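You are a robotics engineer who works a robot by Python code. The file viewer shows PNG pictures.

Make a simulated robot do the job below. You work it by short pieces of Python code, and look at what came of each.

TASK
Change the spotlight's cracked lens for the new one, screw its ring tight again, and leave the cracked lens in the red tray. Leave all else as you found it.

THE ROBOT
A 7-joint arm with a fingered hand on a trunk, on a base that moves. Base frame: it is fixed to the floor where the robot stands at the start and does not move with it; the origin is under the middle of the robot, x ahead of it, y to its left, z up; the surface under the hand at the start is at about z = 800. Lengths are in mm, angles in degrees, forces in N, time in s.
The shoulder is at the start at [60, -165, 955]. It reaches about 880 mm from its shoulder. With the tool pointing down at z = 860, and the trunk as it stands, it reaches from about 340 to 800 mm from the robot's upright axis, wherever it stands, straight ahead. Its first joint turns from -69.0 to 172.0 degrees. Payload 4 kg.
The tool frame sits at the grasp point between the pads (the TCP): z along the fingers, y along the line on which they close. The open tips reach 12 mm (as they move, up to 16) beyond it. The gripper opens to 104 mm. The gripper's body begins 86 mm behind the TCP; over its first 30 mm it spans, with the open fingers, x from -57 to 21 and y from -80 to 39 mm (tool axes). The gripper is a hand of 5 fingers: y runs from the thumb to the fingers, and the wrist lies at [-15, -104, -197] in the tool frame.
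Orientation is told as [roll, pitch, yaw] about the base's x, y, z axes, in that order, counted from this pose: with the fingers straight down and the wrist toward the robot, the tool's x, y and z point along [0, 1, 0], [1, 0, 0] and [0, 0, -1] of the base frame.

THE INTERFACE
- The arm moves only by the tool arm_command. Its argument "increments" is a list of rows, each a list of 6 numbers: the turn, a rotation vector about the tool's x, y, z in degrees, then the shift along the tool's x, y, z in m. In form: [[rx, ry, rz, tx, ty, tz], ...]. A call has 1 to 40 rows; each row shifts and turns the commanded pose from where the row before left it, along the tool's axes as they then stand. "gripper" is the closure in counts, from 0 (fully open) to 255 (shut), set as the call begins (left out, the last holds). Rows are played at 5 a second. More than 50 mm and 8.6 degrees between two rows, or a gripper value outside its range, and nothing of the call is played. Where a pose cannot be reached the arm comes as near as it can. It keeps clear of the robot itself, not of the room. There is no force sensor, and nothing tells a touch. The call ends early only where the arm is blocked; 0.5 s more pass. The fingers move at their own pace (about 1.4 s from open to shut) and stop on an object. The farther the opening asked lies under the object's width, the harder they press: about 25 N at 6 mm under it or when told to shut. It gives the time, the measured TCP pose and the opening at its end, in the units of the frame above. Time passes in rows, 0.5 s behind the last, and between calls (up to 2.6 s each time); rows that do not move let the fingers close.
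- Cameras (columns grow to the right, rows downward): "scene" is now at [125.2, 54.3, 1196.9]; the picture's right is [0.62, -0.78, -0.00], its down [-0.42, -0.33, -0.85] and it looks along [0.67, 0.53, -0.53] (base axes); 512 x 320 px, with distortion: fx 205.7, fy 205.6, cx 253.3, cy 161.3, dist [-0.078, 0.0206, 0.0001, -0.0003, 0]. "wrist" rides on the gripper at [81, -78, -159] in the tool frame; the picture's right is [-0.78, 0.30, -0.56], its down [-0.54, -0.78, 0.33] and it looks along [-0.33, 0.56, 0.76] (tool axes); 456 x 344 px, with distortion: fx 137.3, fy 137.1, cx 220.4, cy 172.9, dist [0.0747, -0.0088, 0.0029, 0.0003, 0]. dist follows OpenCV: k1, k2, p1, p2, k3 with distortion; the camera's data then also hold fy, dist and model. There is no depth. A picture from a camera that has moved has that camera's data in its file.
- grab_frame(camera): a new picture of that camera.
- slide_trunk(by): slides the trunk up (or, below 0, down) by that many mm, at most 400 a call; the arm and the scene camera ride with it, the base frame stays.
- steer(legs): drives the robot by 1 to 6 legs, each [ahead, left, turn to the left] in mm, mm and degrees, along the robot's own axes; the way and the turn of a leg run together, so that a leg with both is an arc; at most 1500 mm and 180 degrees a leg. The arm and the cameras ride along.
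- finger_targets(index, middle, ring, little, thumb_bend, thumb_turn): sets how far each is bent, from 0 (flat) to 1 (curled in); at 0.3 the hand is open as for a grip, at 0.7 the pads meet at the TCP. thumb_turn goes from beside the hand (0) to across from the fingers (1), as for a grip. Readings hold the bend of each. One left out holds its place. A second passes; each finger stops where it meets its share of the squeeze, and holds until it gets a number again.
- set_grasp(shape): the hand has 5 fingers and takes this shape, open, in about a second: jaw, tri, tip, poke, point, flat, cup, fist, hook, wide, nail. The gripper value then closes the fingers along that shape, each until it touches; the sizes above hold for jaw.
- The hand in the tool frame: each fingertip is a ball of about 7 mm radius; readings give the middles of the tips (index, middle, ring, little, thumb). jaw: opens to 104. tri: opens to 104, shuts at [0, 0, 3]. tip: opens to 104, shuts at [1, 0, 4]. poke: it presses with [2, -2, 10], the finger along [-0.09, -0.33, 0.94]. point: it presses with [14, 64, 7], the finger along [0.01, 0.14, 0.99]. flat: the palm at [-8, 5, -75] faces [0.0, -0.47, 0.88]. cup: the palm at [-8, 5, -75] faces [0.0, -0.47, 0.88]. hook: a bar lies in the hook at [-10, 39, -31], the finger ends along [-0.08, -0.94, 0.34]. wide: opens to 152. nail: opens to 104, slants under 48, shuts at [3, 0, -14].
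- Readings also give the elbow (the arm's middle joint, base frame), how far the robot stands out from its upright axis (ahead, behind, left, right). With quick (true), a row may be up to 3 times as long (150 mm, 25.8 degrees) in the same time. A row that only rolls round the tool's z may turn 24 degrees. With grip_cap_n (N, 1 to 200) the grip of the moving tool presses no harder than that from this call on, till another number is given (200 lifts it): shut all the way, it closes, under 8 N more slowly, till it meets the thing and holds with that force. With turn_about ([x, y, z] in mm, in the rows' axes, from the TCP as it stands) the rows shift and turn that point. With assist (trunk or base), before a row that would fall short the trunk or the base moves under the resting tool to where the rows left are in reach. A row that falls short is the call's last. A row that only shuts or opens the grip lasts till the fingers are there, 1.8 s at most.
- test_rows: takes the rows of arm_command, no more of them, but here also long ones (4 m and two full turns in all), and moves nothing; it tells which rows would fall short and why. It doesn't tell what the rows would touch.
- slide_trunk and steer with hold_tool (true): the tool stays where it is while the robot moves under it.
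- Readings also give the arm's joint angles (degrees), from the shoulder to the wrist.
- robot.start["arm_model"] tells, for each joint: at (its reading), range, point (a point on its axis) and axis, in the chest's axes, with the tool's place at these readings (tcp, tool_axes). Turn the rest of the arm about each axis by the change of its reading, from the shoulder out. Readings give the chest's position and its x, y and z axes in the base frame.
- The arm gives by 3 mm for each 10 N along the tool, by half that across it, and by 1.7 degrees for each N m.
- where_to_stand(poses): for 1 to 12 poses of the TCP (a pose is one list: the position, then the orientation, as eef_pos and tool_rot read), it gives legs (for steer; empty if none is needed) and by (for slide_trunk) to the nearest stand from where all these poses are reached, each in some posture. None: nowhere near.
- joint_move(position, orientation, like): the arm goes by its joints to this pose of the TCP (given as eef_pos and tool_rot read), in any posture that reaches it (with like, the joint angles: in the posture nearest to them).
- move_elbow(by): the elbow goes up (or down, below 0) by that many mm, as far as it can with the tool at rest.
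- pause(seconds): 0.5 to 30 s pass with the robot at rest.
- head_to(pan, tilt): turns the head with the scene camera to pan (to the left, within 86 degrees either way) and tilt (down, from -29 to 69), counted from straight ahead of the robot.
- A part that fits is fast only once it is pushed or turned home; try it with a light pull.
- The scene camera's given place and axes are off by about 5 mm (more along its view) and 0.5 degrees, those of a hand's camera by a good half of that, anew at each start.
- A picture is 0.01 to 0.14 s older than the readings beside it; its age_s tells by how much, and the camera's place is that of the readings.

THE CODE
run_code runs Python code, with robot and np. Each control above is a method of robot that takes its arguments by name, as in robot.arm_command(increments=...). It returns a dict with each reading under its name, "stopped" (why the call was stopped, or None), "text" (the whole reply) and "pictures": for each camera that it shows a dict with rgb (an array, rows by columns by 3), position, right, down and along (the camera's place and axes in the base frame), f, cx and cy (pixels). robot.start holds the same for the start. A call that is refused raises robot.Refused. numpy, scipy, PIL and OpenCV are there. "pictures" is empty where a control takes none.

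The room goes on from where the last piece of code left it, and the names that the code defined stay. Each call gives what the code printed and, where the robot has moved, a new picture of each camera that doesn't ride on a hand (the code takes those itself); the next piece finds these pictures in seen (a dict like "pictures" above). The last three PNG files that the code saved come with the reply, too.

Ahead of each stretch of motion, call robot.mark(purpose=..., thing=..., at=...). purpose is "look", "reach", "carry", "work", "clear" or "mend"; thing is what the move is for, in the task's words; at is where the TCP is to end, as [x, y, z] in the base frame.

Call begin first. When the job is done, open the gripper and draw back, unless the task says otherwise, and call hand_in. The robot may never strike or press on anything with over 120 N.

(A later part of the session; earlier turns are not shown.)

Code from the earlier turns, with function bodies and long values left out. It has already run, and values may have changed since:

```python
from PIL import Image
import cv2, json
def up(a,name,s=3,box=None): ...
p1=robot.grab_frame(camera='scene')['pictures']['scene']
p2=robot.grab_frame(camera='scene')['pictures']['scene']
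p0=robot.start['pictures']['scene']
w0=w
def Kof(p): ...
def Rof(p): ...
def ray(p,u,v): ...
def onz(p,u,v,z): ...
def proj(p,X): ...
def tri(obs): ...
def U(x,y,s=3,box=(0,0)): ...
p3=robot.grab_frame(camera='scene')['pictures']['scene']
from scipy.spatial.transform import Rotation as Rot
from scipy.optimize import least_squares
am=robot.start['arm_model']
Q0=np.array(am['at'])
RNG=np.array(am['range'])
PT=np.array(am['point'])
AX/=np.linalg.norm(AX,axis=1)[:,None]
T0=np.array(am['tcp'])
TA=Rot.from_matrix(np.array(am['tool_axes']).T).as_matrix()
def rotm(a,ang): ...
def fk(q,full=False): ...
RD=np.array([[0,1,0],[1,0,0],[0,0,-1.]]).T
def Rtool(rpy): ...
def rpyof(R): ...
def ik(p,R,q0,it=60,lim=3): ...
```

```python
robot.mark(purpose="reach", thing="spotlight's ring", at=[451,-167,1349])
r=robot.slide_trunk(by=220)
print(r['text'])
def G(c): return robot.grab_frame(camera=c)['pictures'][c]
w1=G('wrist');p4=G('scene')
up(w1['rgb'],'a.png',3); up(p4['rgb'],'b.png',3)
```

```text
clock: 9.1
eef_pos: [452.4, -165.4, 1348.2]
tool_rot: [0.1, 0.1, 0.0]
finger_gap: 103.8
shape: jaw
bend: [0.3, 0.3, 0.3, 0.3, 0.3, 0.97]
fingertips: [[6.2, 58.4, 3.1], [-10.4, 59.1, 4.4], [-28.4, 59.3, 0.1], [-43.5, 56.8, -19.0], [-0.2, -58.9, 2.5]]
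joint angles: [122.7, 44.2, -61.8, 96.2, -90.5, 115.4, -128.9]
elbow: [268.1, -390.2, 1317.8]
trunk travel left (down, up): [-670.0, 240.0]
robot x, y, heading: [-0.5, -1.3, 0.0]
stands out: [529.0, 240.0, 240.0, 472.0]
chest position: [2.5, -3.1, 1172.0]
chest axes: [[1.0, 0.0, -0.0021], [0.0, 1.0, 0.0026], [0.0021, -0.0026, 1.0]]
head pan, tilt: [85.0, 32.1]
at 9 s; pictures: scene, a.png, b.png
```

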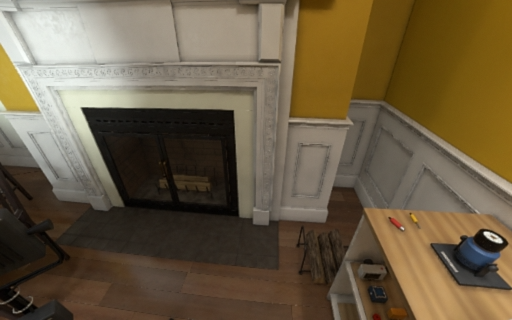

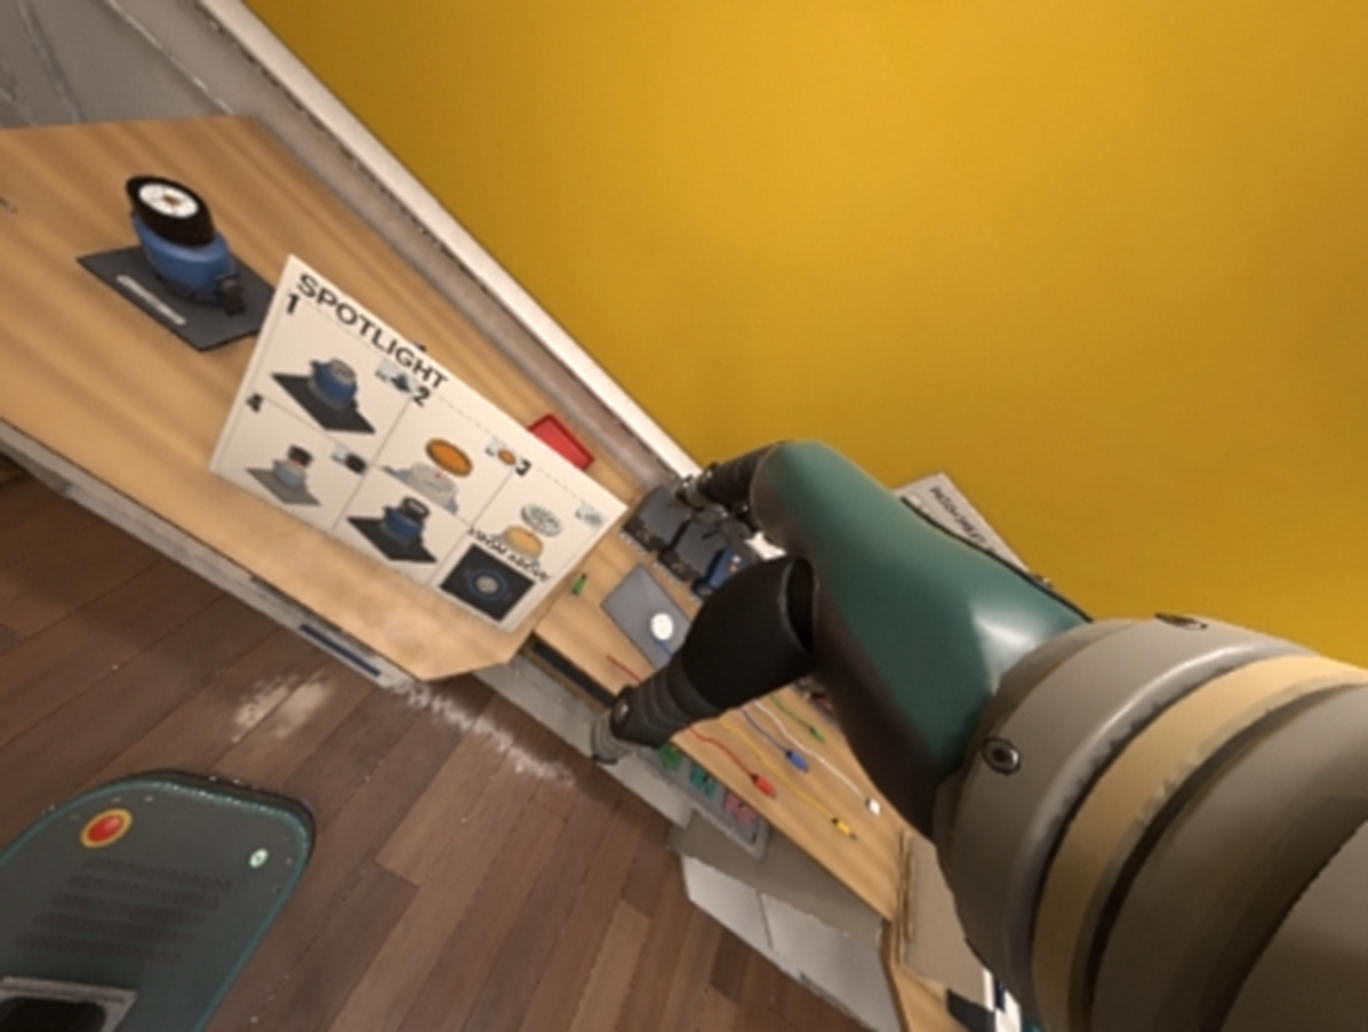

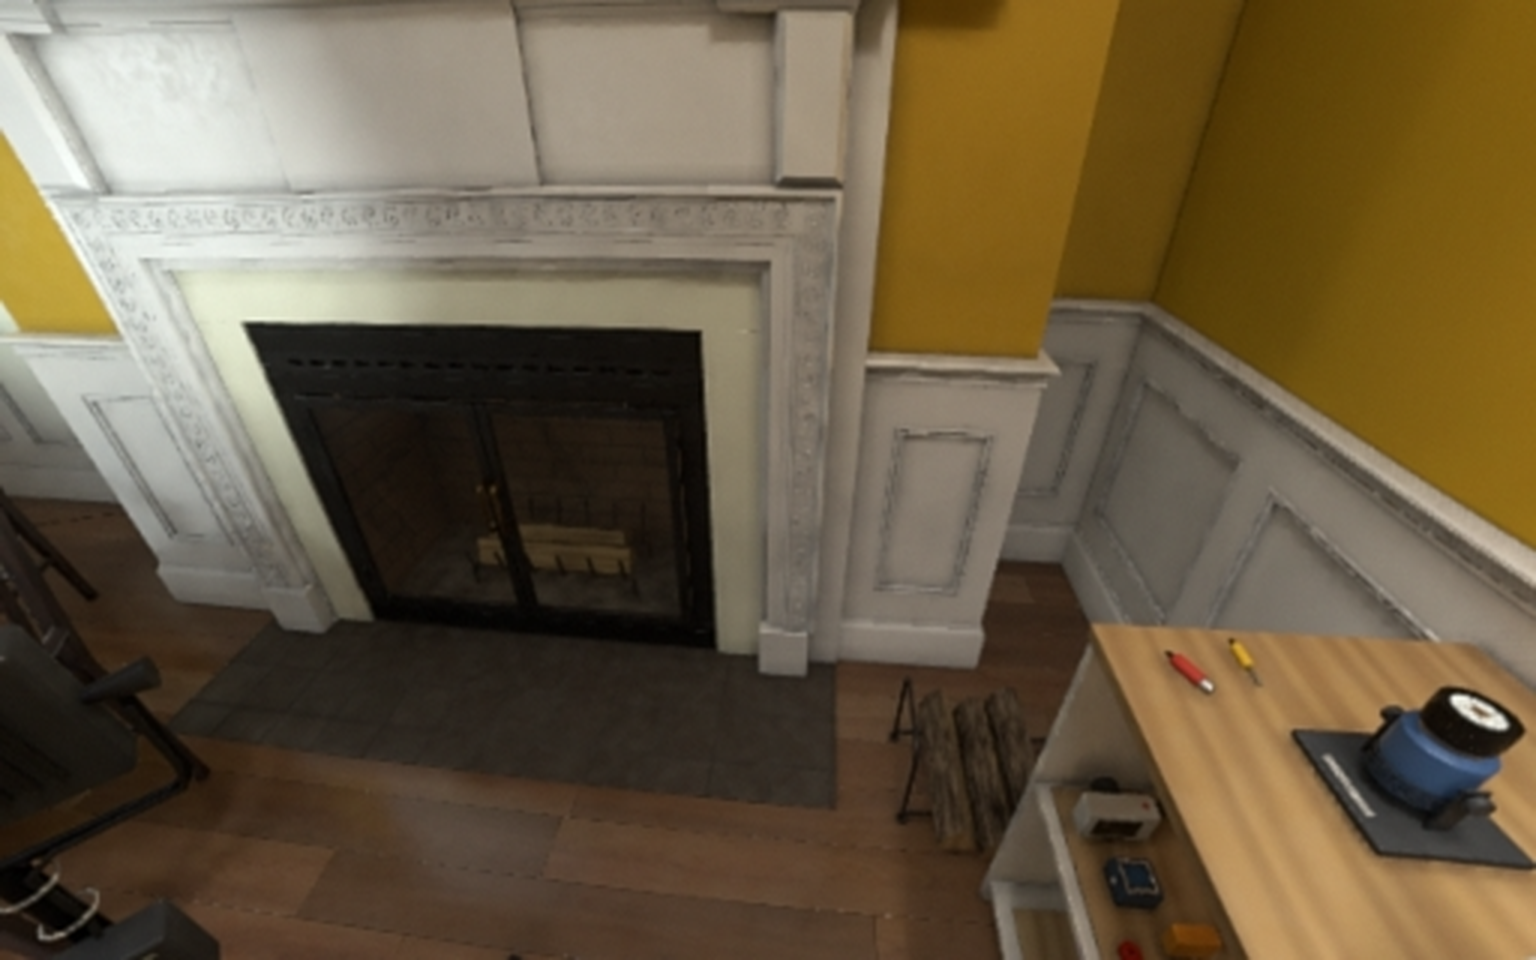

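```python
print('ring top',tri([(p0,*U(889,348)),(p1,*U(281,423)),(p4,*U(1479,711)),(w1,*U(167,199))]))
print('board TL',tri([(p0,*U(1043,275)),(p1,*U(401,304)),(w1,*U(291,254))]))
print('board TR',tri([(p2,*U(55,365)),(p1,*U(880,289)),(w0,*U(742,421)),(w1,*U(628,508))]))
print('board BL',tri([(p0,*U(922,588)),(p1,*U(422,653)),(w0,*U(137,355)),(w1,*U(210,468))]))
print('board BR',tri([(p2,*U(315,718)),(p1,*U(897,622)),(w0,*U(560,607)),(w1,*U(510,632))]))
print('tbl corner',tri([(p0,*U(625,447)),(p3,*U(1146,494)),(p4,*U(1092,624))]))
print('base L',tri([(p0,*U(806,442)),(p3,*U(1400,590)),(p1,*U(227,565)),(p4,*U(1293,731)),(w1,*U(78,259))]))
print('lens',tri([(p1,*U(1062,506)),(p2,*U(449,506)),(w1,*U(662,627))]))
for uv in [(552,414),(594,457),(586,470),(529,428)]: print('tray',onz(w1,*U(*uv),815))
for uv in [(251,116),(630,505),(422,347)]: print('tbl',onz(w1,*U(*uv),800))
print('log end',tri([(p3,*U(978,795)),(p4,*U(960,851))]), onz(p4,*U(960,851),100))
print('tripod',tri([(p3,*U(487,917)),(p4,*U(512,959))]))
up(w1['rgb'],'a.png',8,(120,100,240,220))
```

```text
ring top (array([760.8, 364.2, 953.2]), [array([0.8, 0.6]), array([-1.2,  1.5]), array([3.6, 1.2]), array([-2.6, -2.3])])
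board TL (array([ 702. ,  192.5, 1076. ]), [array([ 2.2, -0. ]), array([-0.5,  1.2]), array([-1.6, -1.6])])
board TR (array([ 671.6, -220.5, 1076.3]), [array([-2.6,  0.8]), array([0.5, 0.7]), array([1.6, 0.1]), array([-0.2,  0. ])])
board BL (array([557.6, 202.1, 816.1]), [array([1.6, 0.1]), array([-0.1,  1.5]), array([-0.4, -1.1]), array([-1.1, -0.3])])
board BR (array([ 529.5, -211.6,  816.6]), [array([-2. ,  1.5]), array([0.5, 0.3]), array([1. , 0.2]), array([-0. ,  0.2])])
tbl corner (array([582.7, 659.9, 799.1]), [array([-1.3,  0.6]), array([0.4, 0.1]), array([ 1.2, -0.1])])
base L (array([712.1, 446.8, 818.9]), [array([-0.2,  1.4]), array([2.9, 0.1]), array([-1.6,  2.3]), array([2.4, 0.8]), array([-3.1, -2.5])])
lens (array([ 654.1, -457.9,  835.4]), [array([1.5, 0. ]), array([-1.2,  0.8]), array([ 0.1, -0.1])])
tray [939.8 -76.7 815. ]
tray [ 911.3 -190.9  815. ]
tray [ 872.1 -189.7  815. ]
tray [878.5 -57.4 815. ]
tbl [1092.9  541.4  800. ]
tbl [ 871.8 -310.1  800. ]
tbl [903.9 159.4 800. ]
log end (array([552.1, 736.2,  35.5]), [array([0.4, 0.2]), array([-0.3, -0.2])]) [531.  704.6 100. ]
tripod (array([-456.6,  694.2, -201.1]), [array([ 0., -0.]), array([-0.,  0.])])
at 9 s; pictures: a.png
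```

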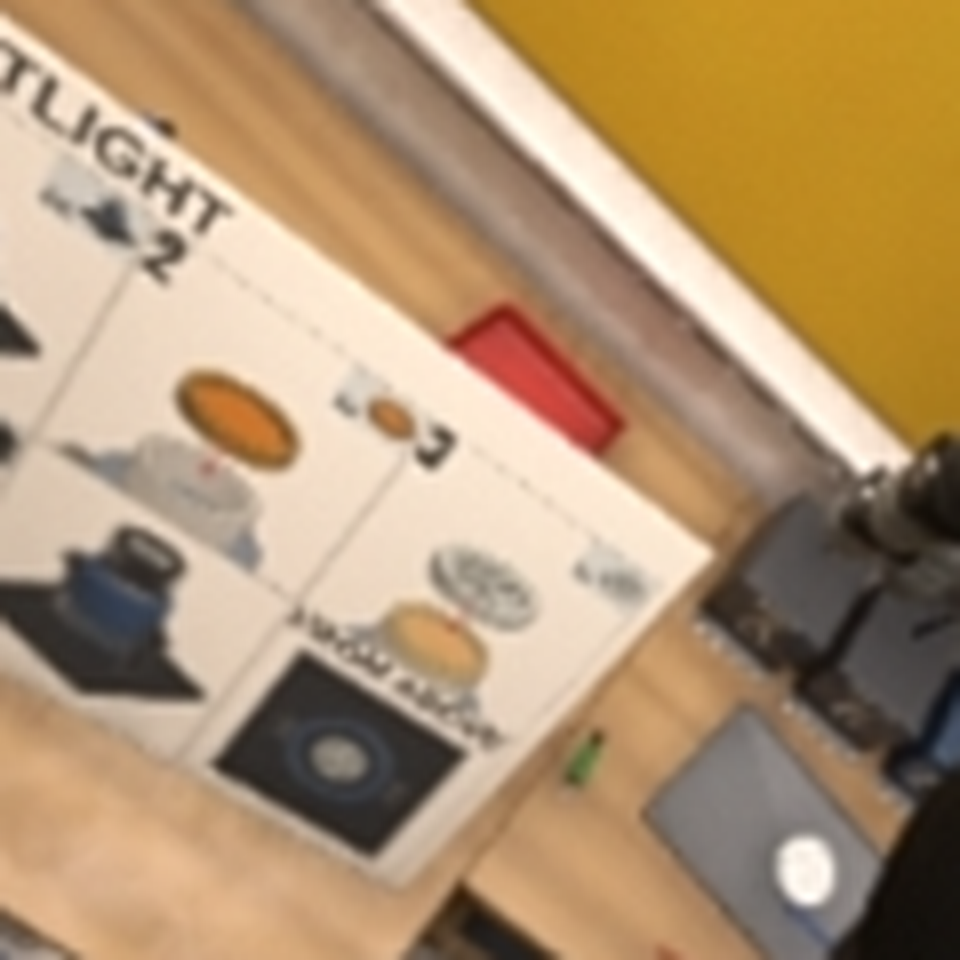

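```python
robot.mark(purpose="reach", thing="spotlight's ring", at=[637,207,1348])
r=robot.head_to(pan=-8,tilt=48)
r=robot.steer(legs=[[181,473,-10.7]])
print(r['text'])
w2=G('wrist');p5=G('scene')
up(w2['rgb'],'a.png',3); up(p5['rgb'],'b.png',3)
```

```text
clock: 14.3
eef_pos: [639.3, 206.6, 1349.9]
tool_rot: [0.1, 0.1, -10.3]
finger_gap: 103.8
shape: jaw
bend: [0.3, 0.3, 0.3, 0.3, 0.3, 0.97]
fingertips: [[6.2, 58.4, 3.1], [-10.4, 59.1, 4.4], [-28.4, 59.3, 0.1], [-43.5, 56.8, -19.0], [-0.2, -58.9, 2.5]]
joint angles: [122.8, 44.4, -61.7, 96.1, -90.5, 115.5, -129.2]
elbow: [421.5, 19.2, 1318.1]
trunk travel left (down, up): [-668.0, 242.0]
robot x, y, heading: [224.8, 455.1, -10.4]
stands out: [528.0, 240.0, 240.0, 474.0]
chest position: [226.6, 449.4, 1172.5]
chest axes: [[0.9839, -0.1787, -0.0018], [0.1787, 0.9839, 0.0034], [0.0011, -0.0036, 1.0]]
head pan, tilt: [-8.1, 48.0]
at 14 s; pictures: scene, a.png, b.png
```

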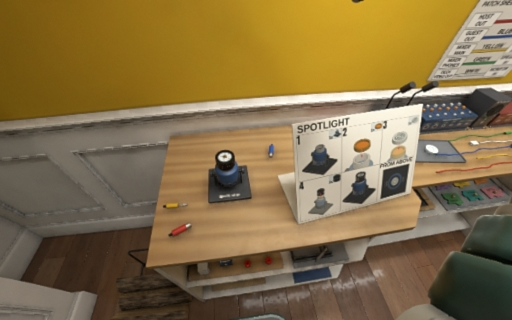

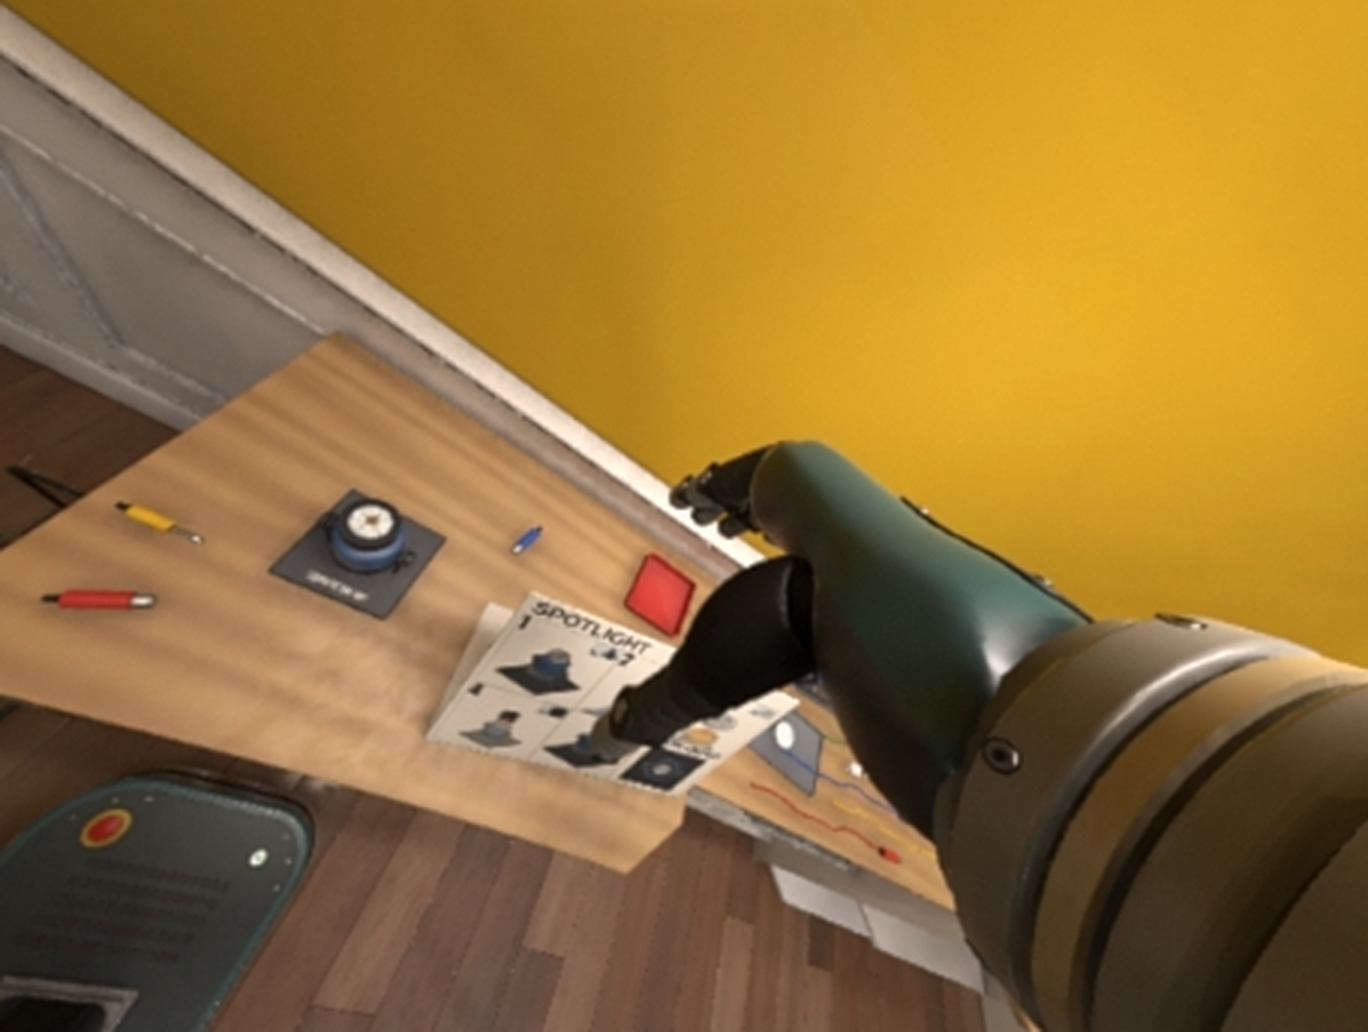

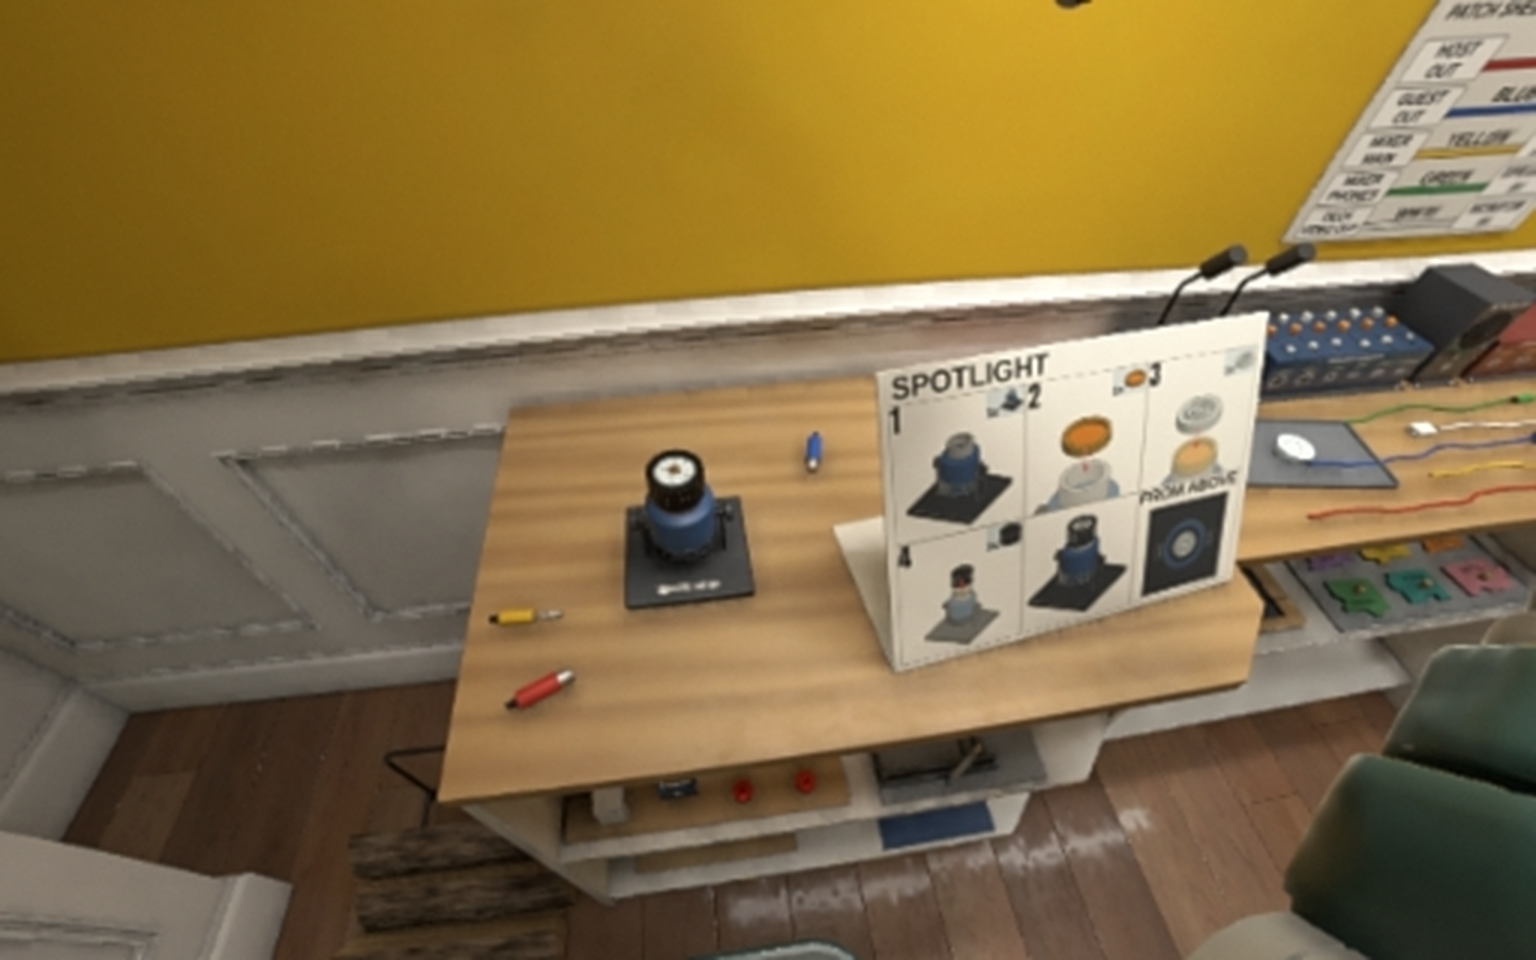

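```python
IM={'p0':p0,'p1':p1,'p2':p2,'p3':p3,'p4':p4,'p5':p5,'w0':w0,'w1':w1,'w2':w2}
OBS={
'ring':{'p0':(889,348),'p1':(281,423),'p4':(1479,711),'w1':(167,199),'w2':(370,519),'p5':(674,468)},
'TL':{'p0':(1043,275),'p1':(401,304),'w1':(291,254),'w2':(531,592),'p5':(877,372)},
'TR':{'p2':(55,365),'p1':(880,289),'w0':(742,421),'w1':(628,508),'p5':(1269,312),'w2':(799,700)},
'BL':{'p0':(922,588),'p1':(422,653),'w0':(137,355),'w1':(210,468),'w2':(427,738),'p5':(895,671)},
'BR':{'p2':(315,718),'p1':(897,622),'w0':(560,607),'w1':(510,632),'p5':(1229,579)},
'tFL':{'p0':(625,447),'p3':(1146,494),'p4':(1092,624),'p5':(439,799)},
'tBL':{'w1':(251,116),'w2':(336,331),'p5':(511,408),'p4':(1474,645)},
'tC':{'p1':(853,730),'w0':(447,669),'w1':(420,680),'w2':(625,873),'p5':(1247,680)},
'bFL':{'p0':(806,442),'p3':(1400,590),'p1':(227,565),'p4':(1293,731),'w1':(78,259),'w2':(270,571),'p5':(625,606)},
'bFR':{'p0':(886,482),'p1':(350,568),'w0':(127,192),'w1':(200,350),'w2':(385,617),'p5':(754,594),'p4':(1378,853)},
'bBR':{'p0':(953,448),'w2':(446,539),'p5':(739,497)},
'rplug':{'p0':(714,439),'p1':(74,618),'p3':(1264,531),'p4':(1187,669),'p5':(538,691),'w2':(95,599)},
'yplug':{'p0':(747,413),'p1':(124,563),'p3':(1322,520),'p4':(1241,654),'p5':(516,617),'w2':(148,517)},
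'bplug':{'p5':(814,447),'w2':(529,537)},
'lens':{'p1':(1062,506),'p2':(449,506),'w1':(662,627),'w2':(785,734),'p5':(1295,446)},
'mFR':{'p1':(1184,554),'p2':(566,495),'p5':(1397,486),'w2':(813,796)},
'mBL':{'p1':(954,478),'p2':(329,531),'w0':(709,530),'w1':(640,565)},
'mFL':{'p1':(962,537),'p2':(358,582),'w0':(667,578),'w1':(601,605)},
'green':{'p1':(914,532),'p2':(302,611),'w0':(640,553),'w1':(579,585)},
}
OB={n:{k:U(*v) for k,v in d.items()} for n,d in OBS.items()}
CAL={'p':np.zeros(6),'w':np.zeros(6)}
def corr(p,c,extra=None):
    c=np.array(c,float)
    if extra is not None:c=c+extra
    R=Rof(p); u_,_,vt=np.linalg.svd(R);R=u_@vt
    R2=Rot.from_rotvec(np.radians(c[3:])).as_matrix()@R
    q=dict(p);q['position']=np.array(p['position'])+R.T@c[:3];q['right'],q['down'],q['along']=R2;return q
def BA(OB,IM,sig=0.6,pe=(0.7,0.08),verbose=True):
    names=list(OB);ims=list(IM)
    X0=np.array([tri([(IM[k],*v) for k,v in OB[n].items()])[0] for n in names])
    def un(x): return {'p':x[:6],'w':x[6:12]},x[12:12+6*len(ims)].reshape(-1,6),x[12+6*len(ims):].reshape(-1,3)
    def f(x):
        c,e,X=un(x);res=[]
        for i,k in enumerate(ims):
            idx=[j for j,n in enumerate(names) if k in OB[n]]
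            if not idx: continue
            P=corr(IM[k],c[k[0]],e[i])
            res.append(((proj(P,X[idx])-np.array([OB[names[j]][k] for j in idx]))/sig).ravel())
        res+= [c['p']/[4,4,7,.5,.5,.5],c['w']/[2.5,2.5,4,.3,.3,.3],(e/([pe[0]]*3+[pe[1]]*3)).ravel()]
        return np.concatenate(res)
    s=least_squares(f,np.r_[np.zeros(12+6*len(ims)),X0.ravel()],loss='soft_l1',f_scale=2,x_scale='jac')
    c,e,X=un(s.x)
    if verbose:
        print('cost',s.cost,np.round(c['p'],2).tolist(),np.round(c['w'],2).tolist())
        for j,n in enumerate(names):
            print(n,X[j],{k:np.round(proj(corr(IM[k],c[k[0]],e[ims.index(k)]),X[j])[0]-OB[n][k],1).tolist() for k in OB[n]})
    return c,dict(zip(names,X))
CAL,PX=BA(OB,IM)
up(p5['rgb'],'a.png',14,(200,140,260,210)); up(w2['rgb'],'b.png',14,(85,155,155,210)); up(w2['rgb'],'c.png',10,(150,165,250,235))
```

```text
cost 22.896078199019485 [0.16, 2.22, -2.19, 0.56, -0.09, 0.24] [1.73, 1.88, -0.97, -0.19, 0.13, -0.02]
ring [766.4 366.6 945.3] {'p0': [0.3, -0.1], 'p1': [-0.1, -0.2], 'p4': [-0.2, -0.1], 'w1': [0.4, -0.3], 'w2': [0.2, 0.2], 'p5': [-0.1, 0.6]}
TL [ 705.6  194.9 1069. ] {'p0': [0.7, 0.1], 'p1': [-0.1, 0.3], 'w1': [-0.4, -0.1], 'w2': [0.0, -0.3], 'p5': [0.1, 0.1]}
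TR [ 678.1 -222.5 1068.7] {'p2': [-0.1, -0.2], 'p1': [0.1, 0.3], 'w0': [0.1, 0.3], 'w1': [-0.2, -0.2], 'p5': [-0.3, -0.2], 'w2': [0.3, 0.3]}
BL [557.5 203.8 808.8] {'p0': [-0.2, -0.8], 'p1': [0.1, -0.1], 'w0': [0.3, 0.4], 'w1': [-0.2, 0.4], 'w2': [-0.7, -0.1], 'p5': [0.1, -0.0]}
BR [ 530.5 -212.7  806.8] {'p2': [0.2, -0.3], 'p1': [-0.5, -0.3], 'w0': [0.1, 0.4], 'w1': [-0.1, 0.4], 'p5': [-0.4, 0.1]}
tFL [575.1 645.7 799.2] {'p0': [-0.7, -0.3], 'p3': [-0.1, 0.3], 'p4': [0.3, 0.3], 'p5': [-0.0, -0.1]}
tBL [1094.8  548.4  800.9] {'w1': [-0.1, -0.3], 'w2': [0.5, -0.2], 'p5': [0.1, 0.0], 'p4': [-0.3, 0.2]}
tC [ 427.8 -139.5  802.3] {'p1': [-0.7, -0.1], 'w0': [0.4, 0.1], 'w1': [0.4, 0.4], 'w2': [0.3, 0.2], 'p5': [-0.1, 0.3]}
bFL [711.8 445.1 813.6] {'p0': [-0.3, 0.3], 'p3': [0.3, -0.0], 'p1': [-0.1, 0.1], 'p4': [0.1, -0.1], 'w1': [0.0, 0.0], 'w2': [-0.3, -0.5], 'p5': [0.5, 0.1]}
bFR [687.  310.9 812.4] {'p0': [0.5, 1.4], 'p1': [-0.1, 0.3], 'w0': [-0.2, -0.3], 'w1': [0.1, -0.0], 'w2': [-0.2, 0.4], 'p5': [-0.2, -0.5], 'p4': [0.3, -0.2]}
bBR [819.  286.7 814.6] {'p0': [0.2, -0.0], 'w2': [-0.2, -0.1], 'p5': [0.1, 0.1]}
rplug [644.5 545.  815. ] {'p0': [-0.4, -0.2], 'p1': [-0.2, 0.2], 'p3': [-0.2, -0.1], 'p4': [0.1, -0.1], 'p5': [-0.1, -0.2], 'w2': [0.5, 0.1]}
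yplug [735.1 560.7 813. ] {'p0': [0.2, -0.0], 'p1': [0.4, -0.1], 'p3': [0.0, -0.2], 'p4': [-0.1, 0.1], 'p5': [-0.2, 0.1], 'w2': [-0.2, 0.2]}
bplug [869.3 169.4 816.6] {'p5': [-0.0, -0.0], 'w2': [0.0, 0.0]}
lens [ 662.7 -465.4  819.6] {'p1': [0.1, 0.1], 'p2': [-0.1, -0.0], 'w1': [0.2, -0.3], 'w2': [-0.2, -0.0], 'p5': [0.2, 0.1]}
mFR [ 566.3 -554.7  810.1] {'p1': [-0.0, -0.0], 'p2': [0.0, 0.1], 'p5': [0.2, -0.1], 'w2': [-0.3, -0.1]}
mBL [ 755.5 -375.4  813. ] {'p1': [0.4, 0.1], 'p2': [-0.1, -0.1], 'w0': [-0.4, -0.1], 'w1': [-0.0, -0.3]}
mFL [ 640.8 -331.6  811.9] {'p1': [0.5, -0.8], 'p2': [0.3, 0.6], 'w0': [-0.2, -0.4], 'w1': [-0.3, -0.1]}
green [ 651.7 -279.5  813.3] {'p1': [0.4, 0.2], 'p2': [-0.2, 0.1], 'w0': [0.2, -0.4], 'w1': [-0.0, 0.3]}
at 14 s; pictures: a.png, b.png, c.png
```

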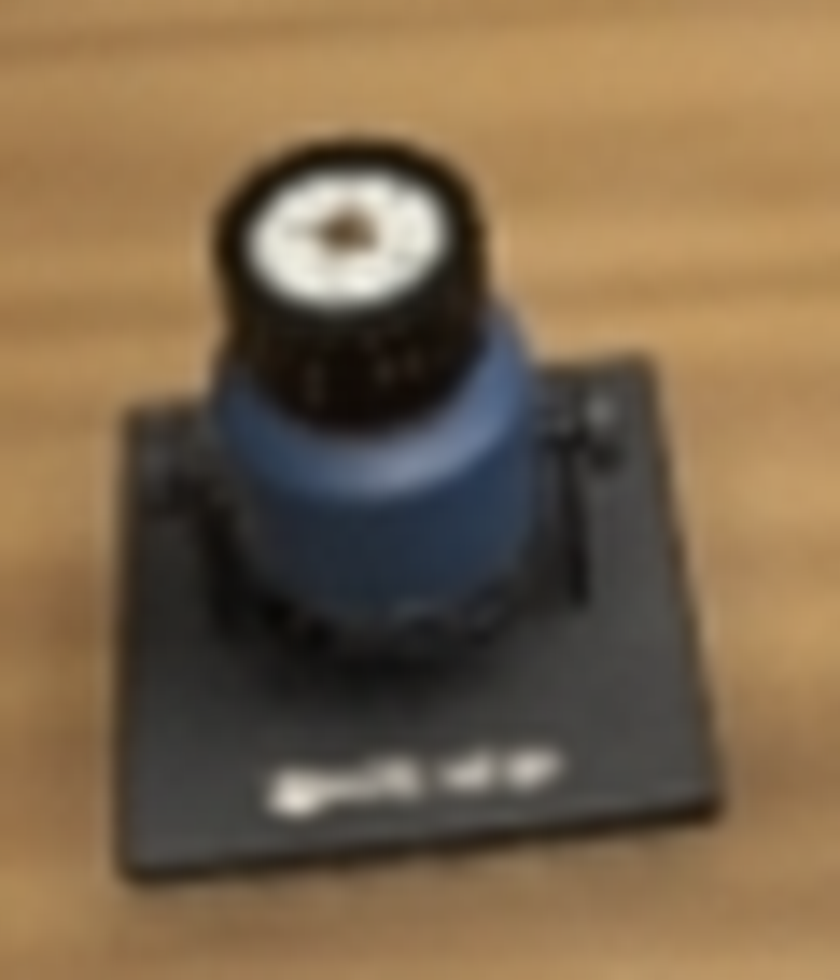

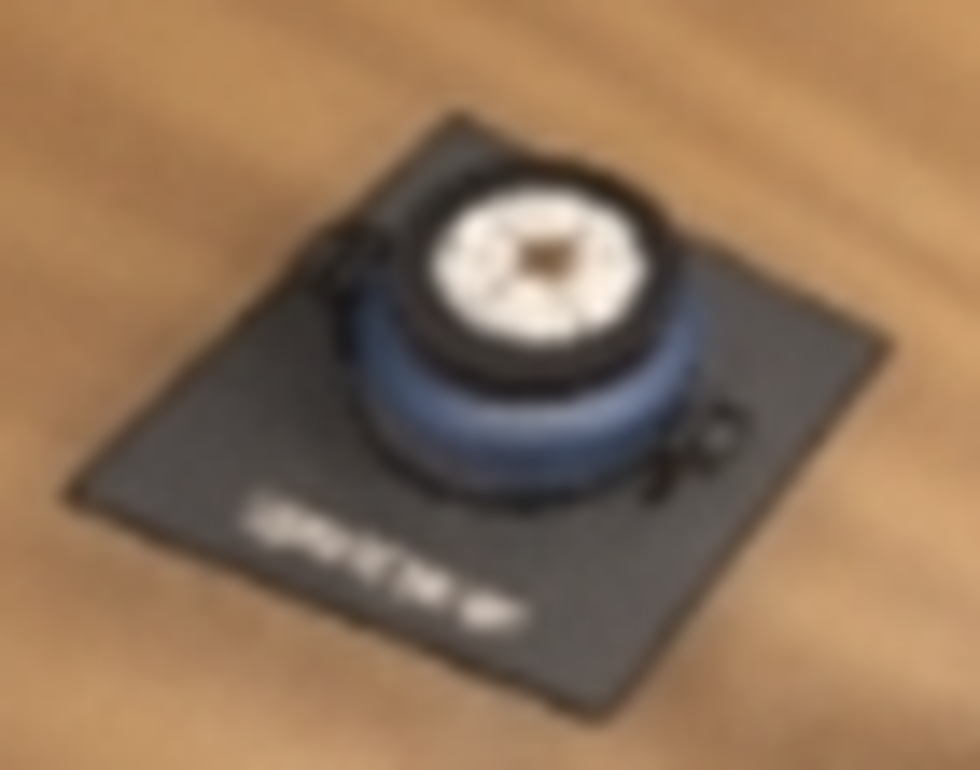

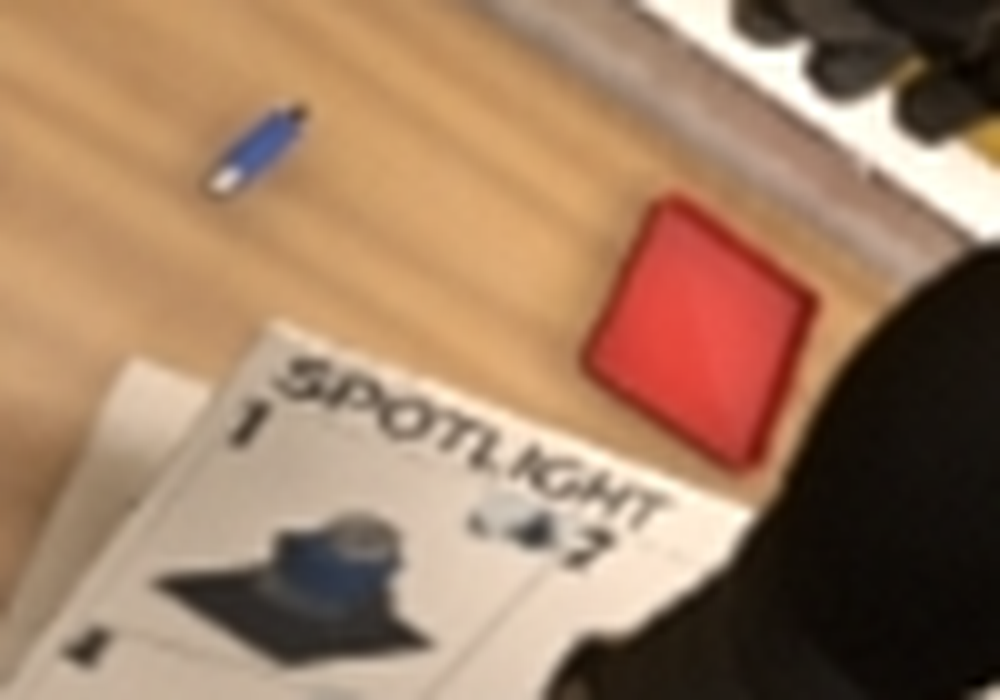

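```python
def C(p): return corr(p,CAL['w' if p['rgb'].shape[1]==456 else 'p'])
def circ(c,r,n=90):
    a=np.linspace(0,2*np.pi,n);return np.c_[c[0]+r*np.cos(a),c[1]+r*np.sin(a),np.full(n,c[2])]
def crop(p,X,half,s,curves=(),gam=1.0,pts=()):
    P=C(p);u,v=proj(P,X)[0];x0=int(round(u-half));y0=int(round(v-half))
    im=np.array(Image.fromarray(p['rgb']).crop((x0,y0,x0+2*half,y0+2*half)).resize((2*half*s,2*half*s),Image.BICUBIC))
    if gam!=1: im=(255*(im/255.)**gam).astype(np.uint8)
    im=np.ascontiguousarray(im)
    cols=[(255,0,0),(0,255,0),(0,255,255),(255,0,255),(255,255,0),(0,0,255)]
    for i,cv in enumerate(curves):
        uv=(proj(P,cv)-[x0,y0]+.5)*s-.5
        for a in uv: cv2.circle(im,(int(round(a[0])),int(round(a[1]))),1,cols[i%6],-1)
    for X_ in pts:
        a=(proj(P,X_)[0]-[x0,y0]+.5)*s-.5;cv2.drawMarker(im,(int(round(a[0])),int(round(a[1]))),(0,255,0),cv2.MARKER_CROSS,12,1)
    return im,(x0,y0)
def sheet(ims,name,n=3):
    h=max(i.shape[0] for i in ims);w_=max(i.shape[1] for i in ims);rows=(len(ims)+n-1)//n
    S=np.zeros((rows*h,min(n,len(ims))*w_,3),np.uint8)
    for k,i in enumerate(ims): S[k//n*h:k//n*h+i.shape[0],k%n*w_:k%n*w_+i.shape[1]]=i
    Image.fromarray(S).save(name)
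c=np.array([766,366.3,946.])
cv=[circ(c,28),circ(c,20),circ(c-[0,0,33],28),circ(c-[0,0,50],38)]
sheet([crop(p,c-[0,0,20],22,12,cv,0.6)[0] for p in (p0,p1,p4,p5,w1,w2)],'a.png')
W2=C(w2)
TR=[onz(W2,*U(x,y,10,(150,165)),818) for x,y in [(668,190),(822,297),(752,475),(580,360)]]
print(np.array(TR),np.mean(TR,0))
print([onz(C(w1),*U(x,y,8,(120,100)),818) for x,y in [(508,300),(626,422)]])
print(tri([(W2,*U(668,190,10,(150,165))),(C(w1),*U(508,300,8,(120,100)))]),tri([(W2,*U(822,297,10,(150,165))),(C(w1),*U(626,422,8,(120,100)))]))
print('foot',tri([(W2,*U(135,358,10,(150,165))),(C(p5),*U(833,526))]))
```

```text
[[ 934.6  -71.   818. ]
 [ 906.7 -197.5  818. ]
 [ 781.7 -161.9  818. ]
 [ 812.9  -35.4  818. ]] [ 859.  -116.5  818. ]
[array([939.5, -70.7, 818. ]), array([ 908.6, -191.2,  818. ])]
(array([934.3, -70.1, 821.9]), [array([ 0.2, -0.2]), array([-0.2,  0.1])]) (array([ 901.4, -189.9,  828.1]), [array([-0.1,  0.1]), array([ 0.1, -0. ])])
foot (array([747.4, 190.9, 807.2]), [array([-0.2, -0.2]), array([0.3, 0. ])])
at 14 s; pictures: a.png
```

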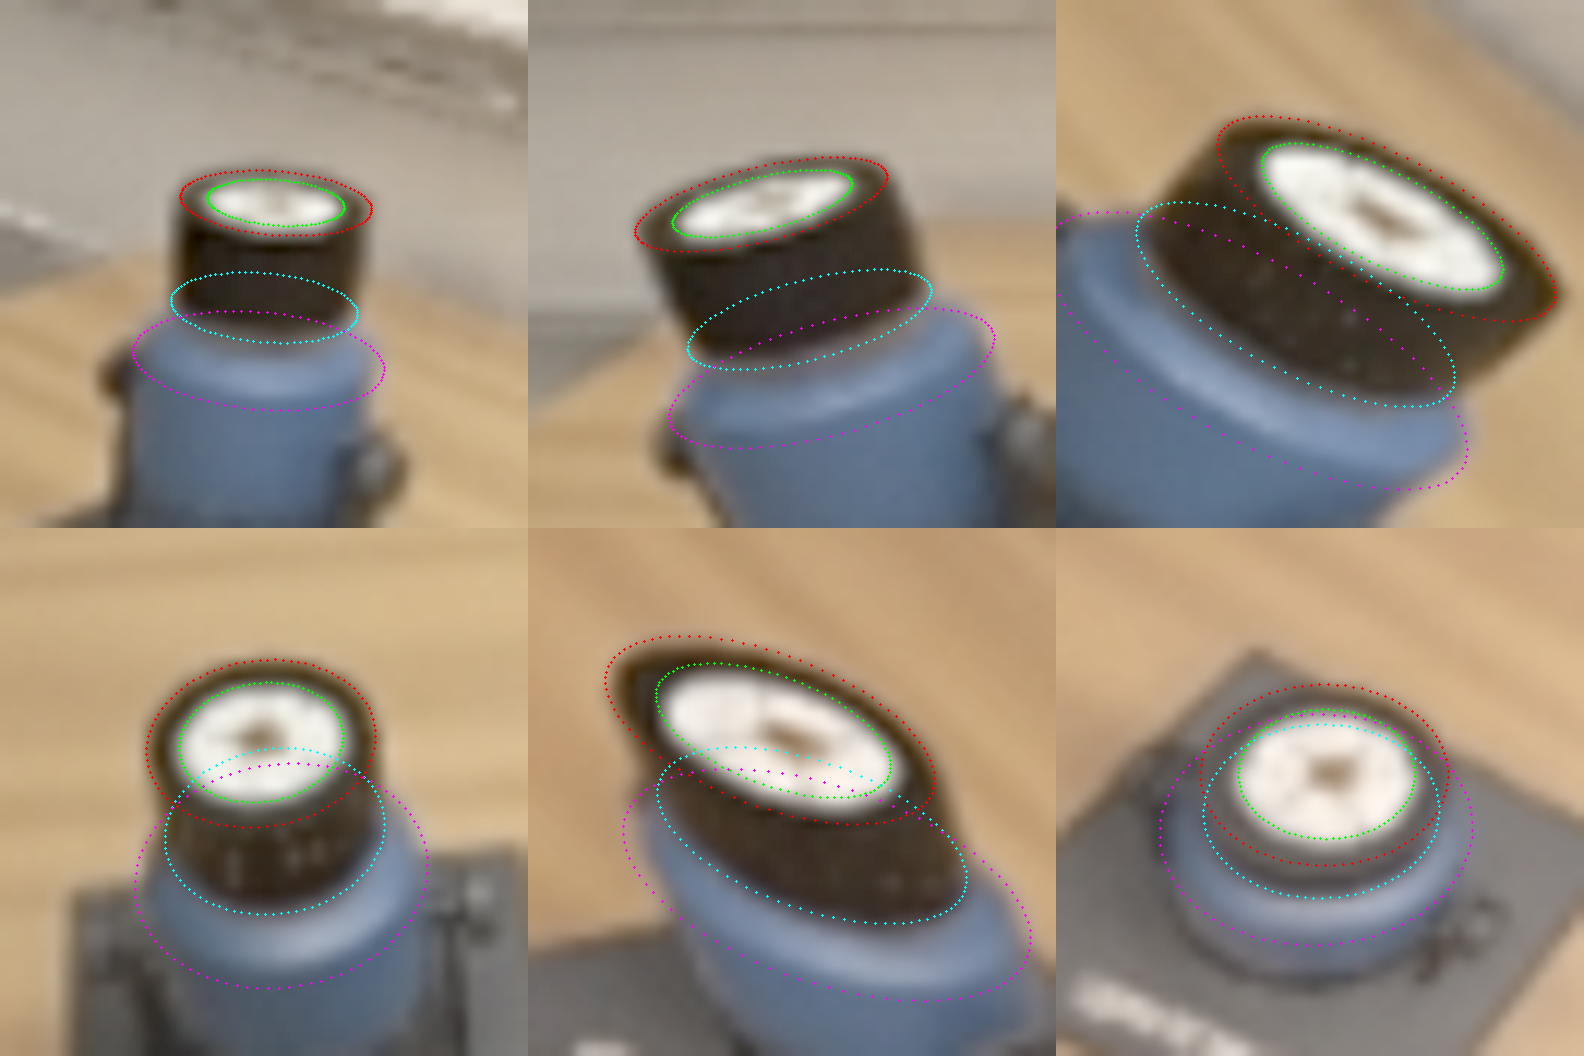

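```python
from scipy.spatial.transform import Slerp
from scipy.interpolate import PchipInterpolator
LAST=r
CMD=[np.array(r['eef_pos']),Rtool(r['tool_rot'])]
def rows_from(poses,start=None):
    p,R=start or CMD;rows=[]
    for p2,R2 in poses:
        rows.append(list(Rot.from_matrix(R.T@R2).as_rotvec(degrees=True))+list(R.T@(np.array(p2)-p)/1000));p,R=np.array(p2),R2
    return [[float(round(x,6)) for x in r_] for r_ in rows]
def path(wps,step=40,ang=8,ease=True,start=None,nmin=1):
    """smooth path through waypoints [(pos,rpy or R)]"""
    p,R=start or CMD
    P=[np.array(p,float)]+[np.array(a,float) for a,b in wps];Rs=[R]+[b if np.shape(b)==(3,3) else Rtool(b) for a,b in wps]
    d=[max(np.linalg.norm(P[i+1]-P[i])/step,np.degrees(Rot.from_matrix(Rs[i].T@Rs[i+1]).magnitude())/ang,1e-3) for i in range(len(P)-1)]
    t=np.r_[0,np.cumsum(d)];fp=PchipInterpolator(t,np.array(P)) if len(P)>2 else (lambda x:P[0]+(P[1]-P[0])*(x/t[-1]))
    sl=Slerp(t,Rot.from_matrix(Rs));n=max(nmin,int(np.ceil(t[-1]-1e-6)))
    while True:
        wt=np.ones(n)
        if ease and n>=4: wt[0]=.55;wt[-1]=.4;wt[-2]=.75
        s=np.minimum(np.cumsum(wt)/wt.sum()*t[-1],t[-1])
        poses=[(fp(x),sl(x).as_matrix()) for x in s];rw=np.array(rows_from(poses,(p,R)))
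        if np.linalg.norm(rw[:,3:],axis=1).max()<=min(step*1.2,49.5)/1000 and np.linalg.norm(rw[:,:3],axis=1).max()<=max(8.5,ang*1.05):return poses
        n+=1
def show(r):
    print('t',r['clock'],'stop',r['stopped'],'pos',r['eef_pos'],'rot',r['tool_rot'],'gap',r['finger_gap'],'| cmd',CMD[0],rpyof(CMD[1]))
    print('   q',r['joint angles'],'elbow',r['elbow'],'tips',r['fingertips'])
def play(poses,quiet=False,**kw):
    global LAST
    for i in range(0,len(poses),40):
        ch=poses[i:i+40]
        r=robot.arm_command(increments=rows_from(ch),**kw);LAST=r
        CMD[0],CMD[1]=np.array(ch[-1][0],float),ch[-1][1]
        if r['stopped']:
            print(r['text']);CMD[0],CMD[1]=np.array(r['eef_pos']),Rtool(r['tool_rot']);break
    if not quiet: show(r)
    return r
def hold(n=1): return [(CMD[0].copy(),CMD[1].copy())]*n
def test(poses,start=None):
    t=robot.test_rows(increments=rows_from(poses,start));print(t['text']);return t
RC=np.array([766,366.3,946.])
def tcp_for(c,rpy,off): return np.array(c)-Rtool(rpy)@np.array(off,float)
OFF=[-2,0,0]
for y0 in (-150,-130):
    ap=path([(tcp_for([740,350,1150],[0,0,y0*.7],OFF),[0,0,y0*.7]),(tcp_for([766,366.3,1000],[0,0,y0],OFF),[0,0,y0])])
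    st=[(tcp_for([766,366.3,932],[0,0,y],OFF),Rtool([0,0,y])) for y in np.linspace(y0,40,10)]
    print(len(ap));t=test(ap+st)
print({k:v for k,v in t.items() if k!='text'})
```

```text
18
every row is in reach
fingertips at the last pose, as now bent (base frame): [[806.0, 412.0, 929.0], [817.0, 400.0, 928.0], [828.0, 387.0, 932.0], [836.0, 374.0, 951.0], [720.0, 333.0, 930.0]]
16
every row is in reach
fingertips at the last pose, as now bent (base frame): [[806.0, 412.0, 929.0], [817.0, 400.0, 928.0], [828.0, 387.0, 932.0], [836.0, 374.0, 951.0], [720.0, 332.0, 930.0]]
{'stopped': None, 'every row is in reach': '', 'fingertips at the last pose, as now bent (base frame)': [[806.0, 412.0, 929.0], [817.0, 400.0, 928.0], [828.0, 387.0, 932.0], [836.0, 374.0, 951.0], [720.0, 332.0, 930.0]], 'pictures': {}}
at 14 s; pictures: scene
```

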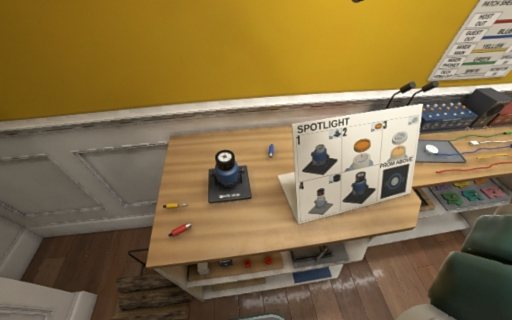

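```python
y0=-145
robot.mark(purpose="reach", thing="spotlight's ring", at=[766,366,932])
r=robot.set_grasp(shape='tri');show(r)
ap=path([(tcp_for([745,355,1140],[0,0,y0*.7],OFF),[0,0,y0*.7]),(tcp_for([766,366.3,985],[0,0,y0],OFF),[0,0,y0])])
r=play(ap,gripper=40)
w3=G('wrist');p6=G('scene');r3=r
cv=[circ(RC,28.5),circ(RC,20),circ(RC-[0,0,32],28.5)]
up(w3['rgb'],'a.png',3)
sheet([crop(w3,RC,45,8,cv,0.7)[0],crop(p6,RC,45,8,cv,0.7)[0]],'b.png')
```

```text
t 15.2 stop None pos [640.9, 207.8, 1350.0] rot [0.0, 0.1, -10.3] gap 101.9 | cmd [ 639.3  206.6 1349.9] [  0.1   0.1 -10.3]
   q [122.8, 44.2, -61.7, 96.0, -90.5, 115.5, -129.1] elbow [423.7, 24.8, 1320.4] tips [[9.7, 58.1, 2.6], [-8.5, 58.9, 3.8], [-25.3, -7.2, -51.8], [-36.5, -8.6, -53.9], [-0.2, -58.9, 2.5]]
t 19.3 stop None pos [768.8, 366.3, 984.1] rot [0.1, 0.2, -145.0] gap 87.0 | cmd [767.1 364.7 985. ] [   0.    0. -145.]
   q [103.3, -2.8, -116.5, 52.9, -59.8, 114.2, 4.6] elbow [590.1, 254.2, 1243.1] tips [[9.4, 50.9, 4.1], [-9.5, 51.0, 4.6], [-25.3, -6.4, -54.7], [-36.5, -7.9, -61.3], [-0.4, -52.0, 3.1]]
at 19 s; pictures: scene, a.png, b.png
```

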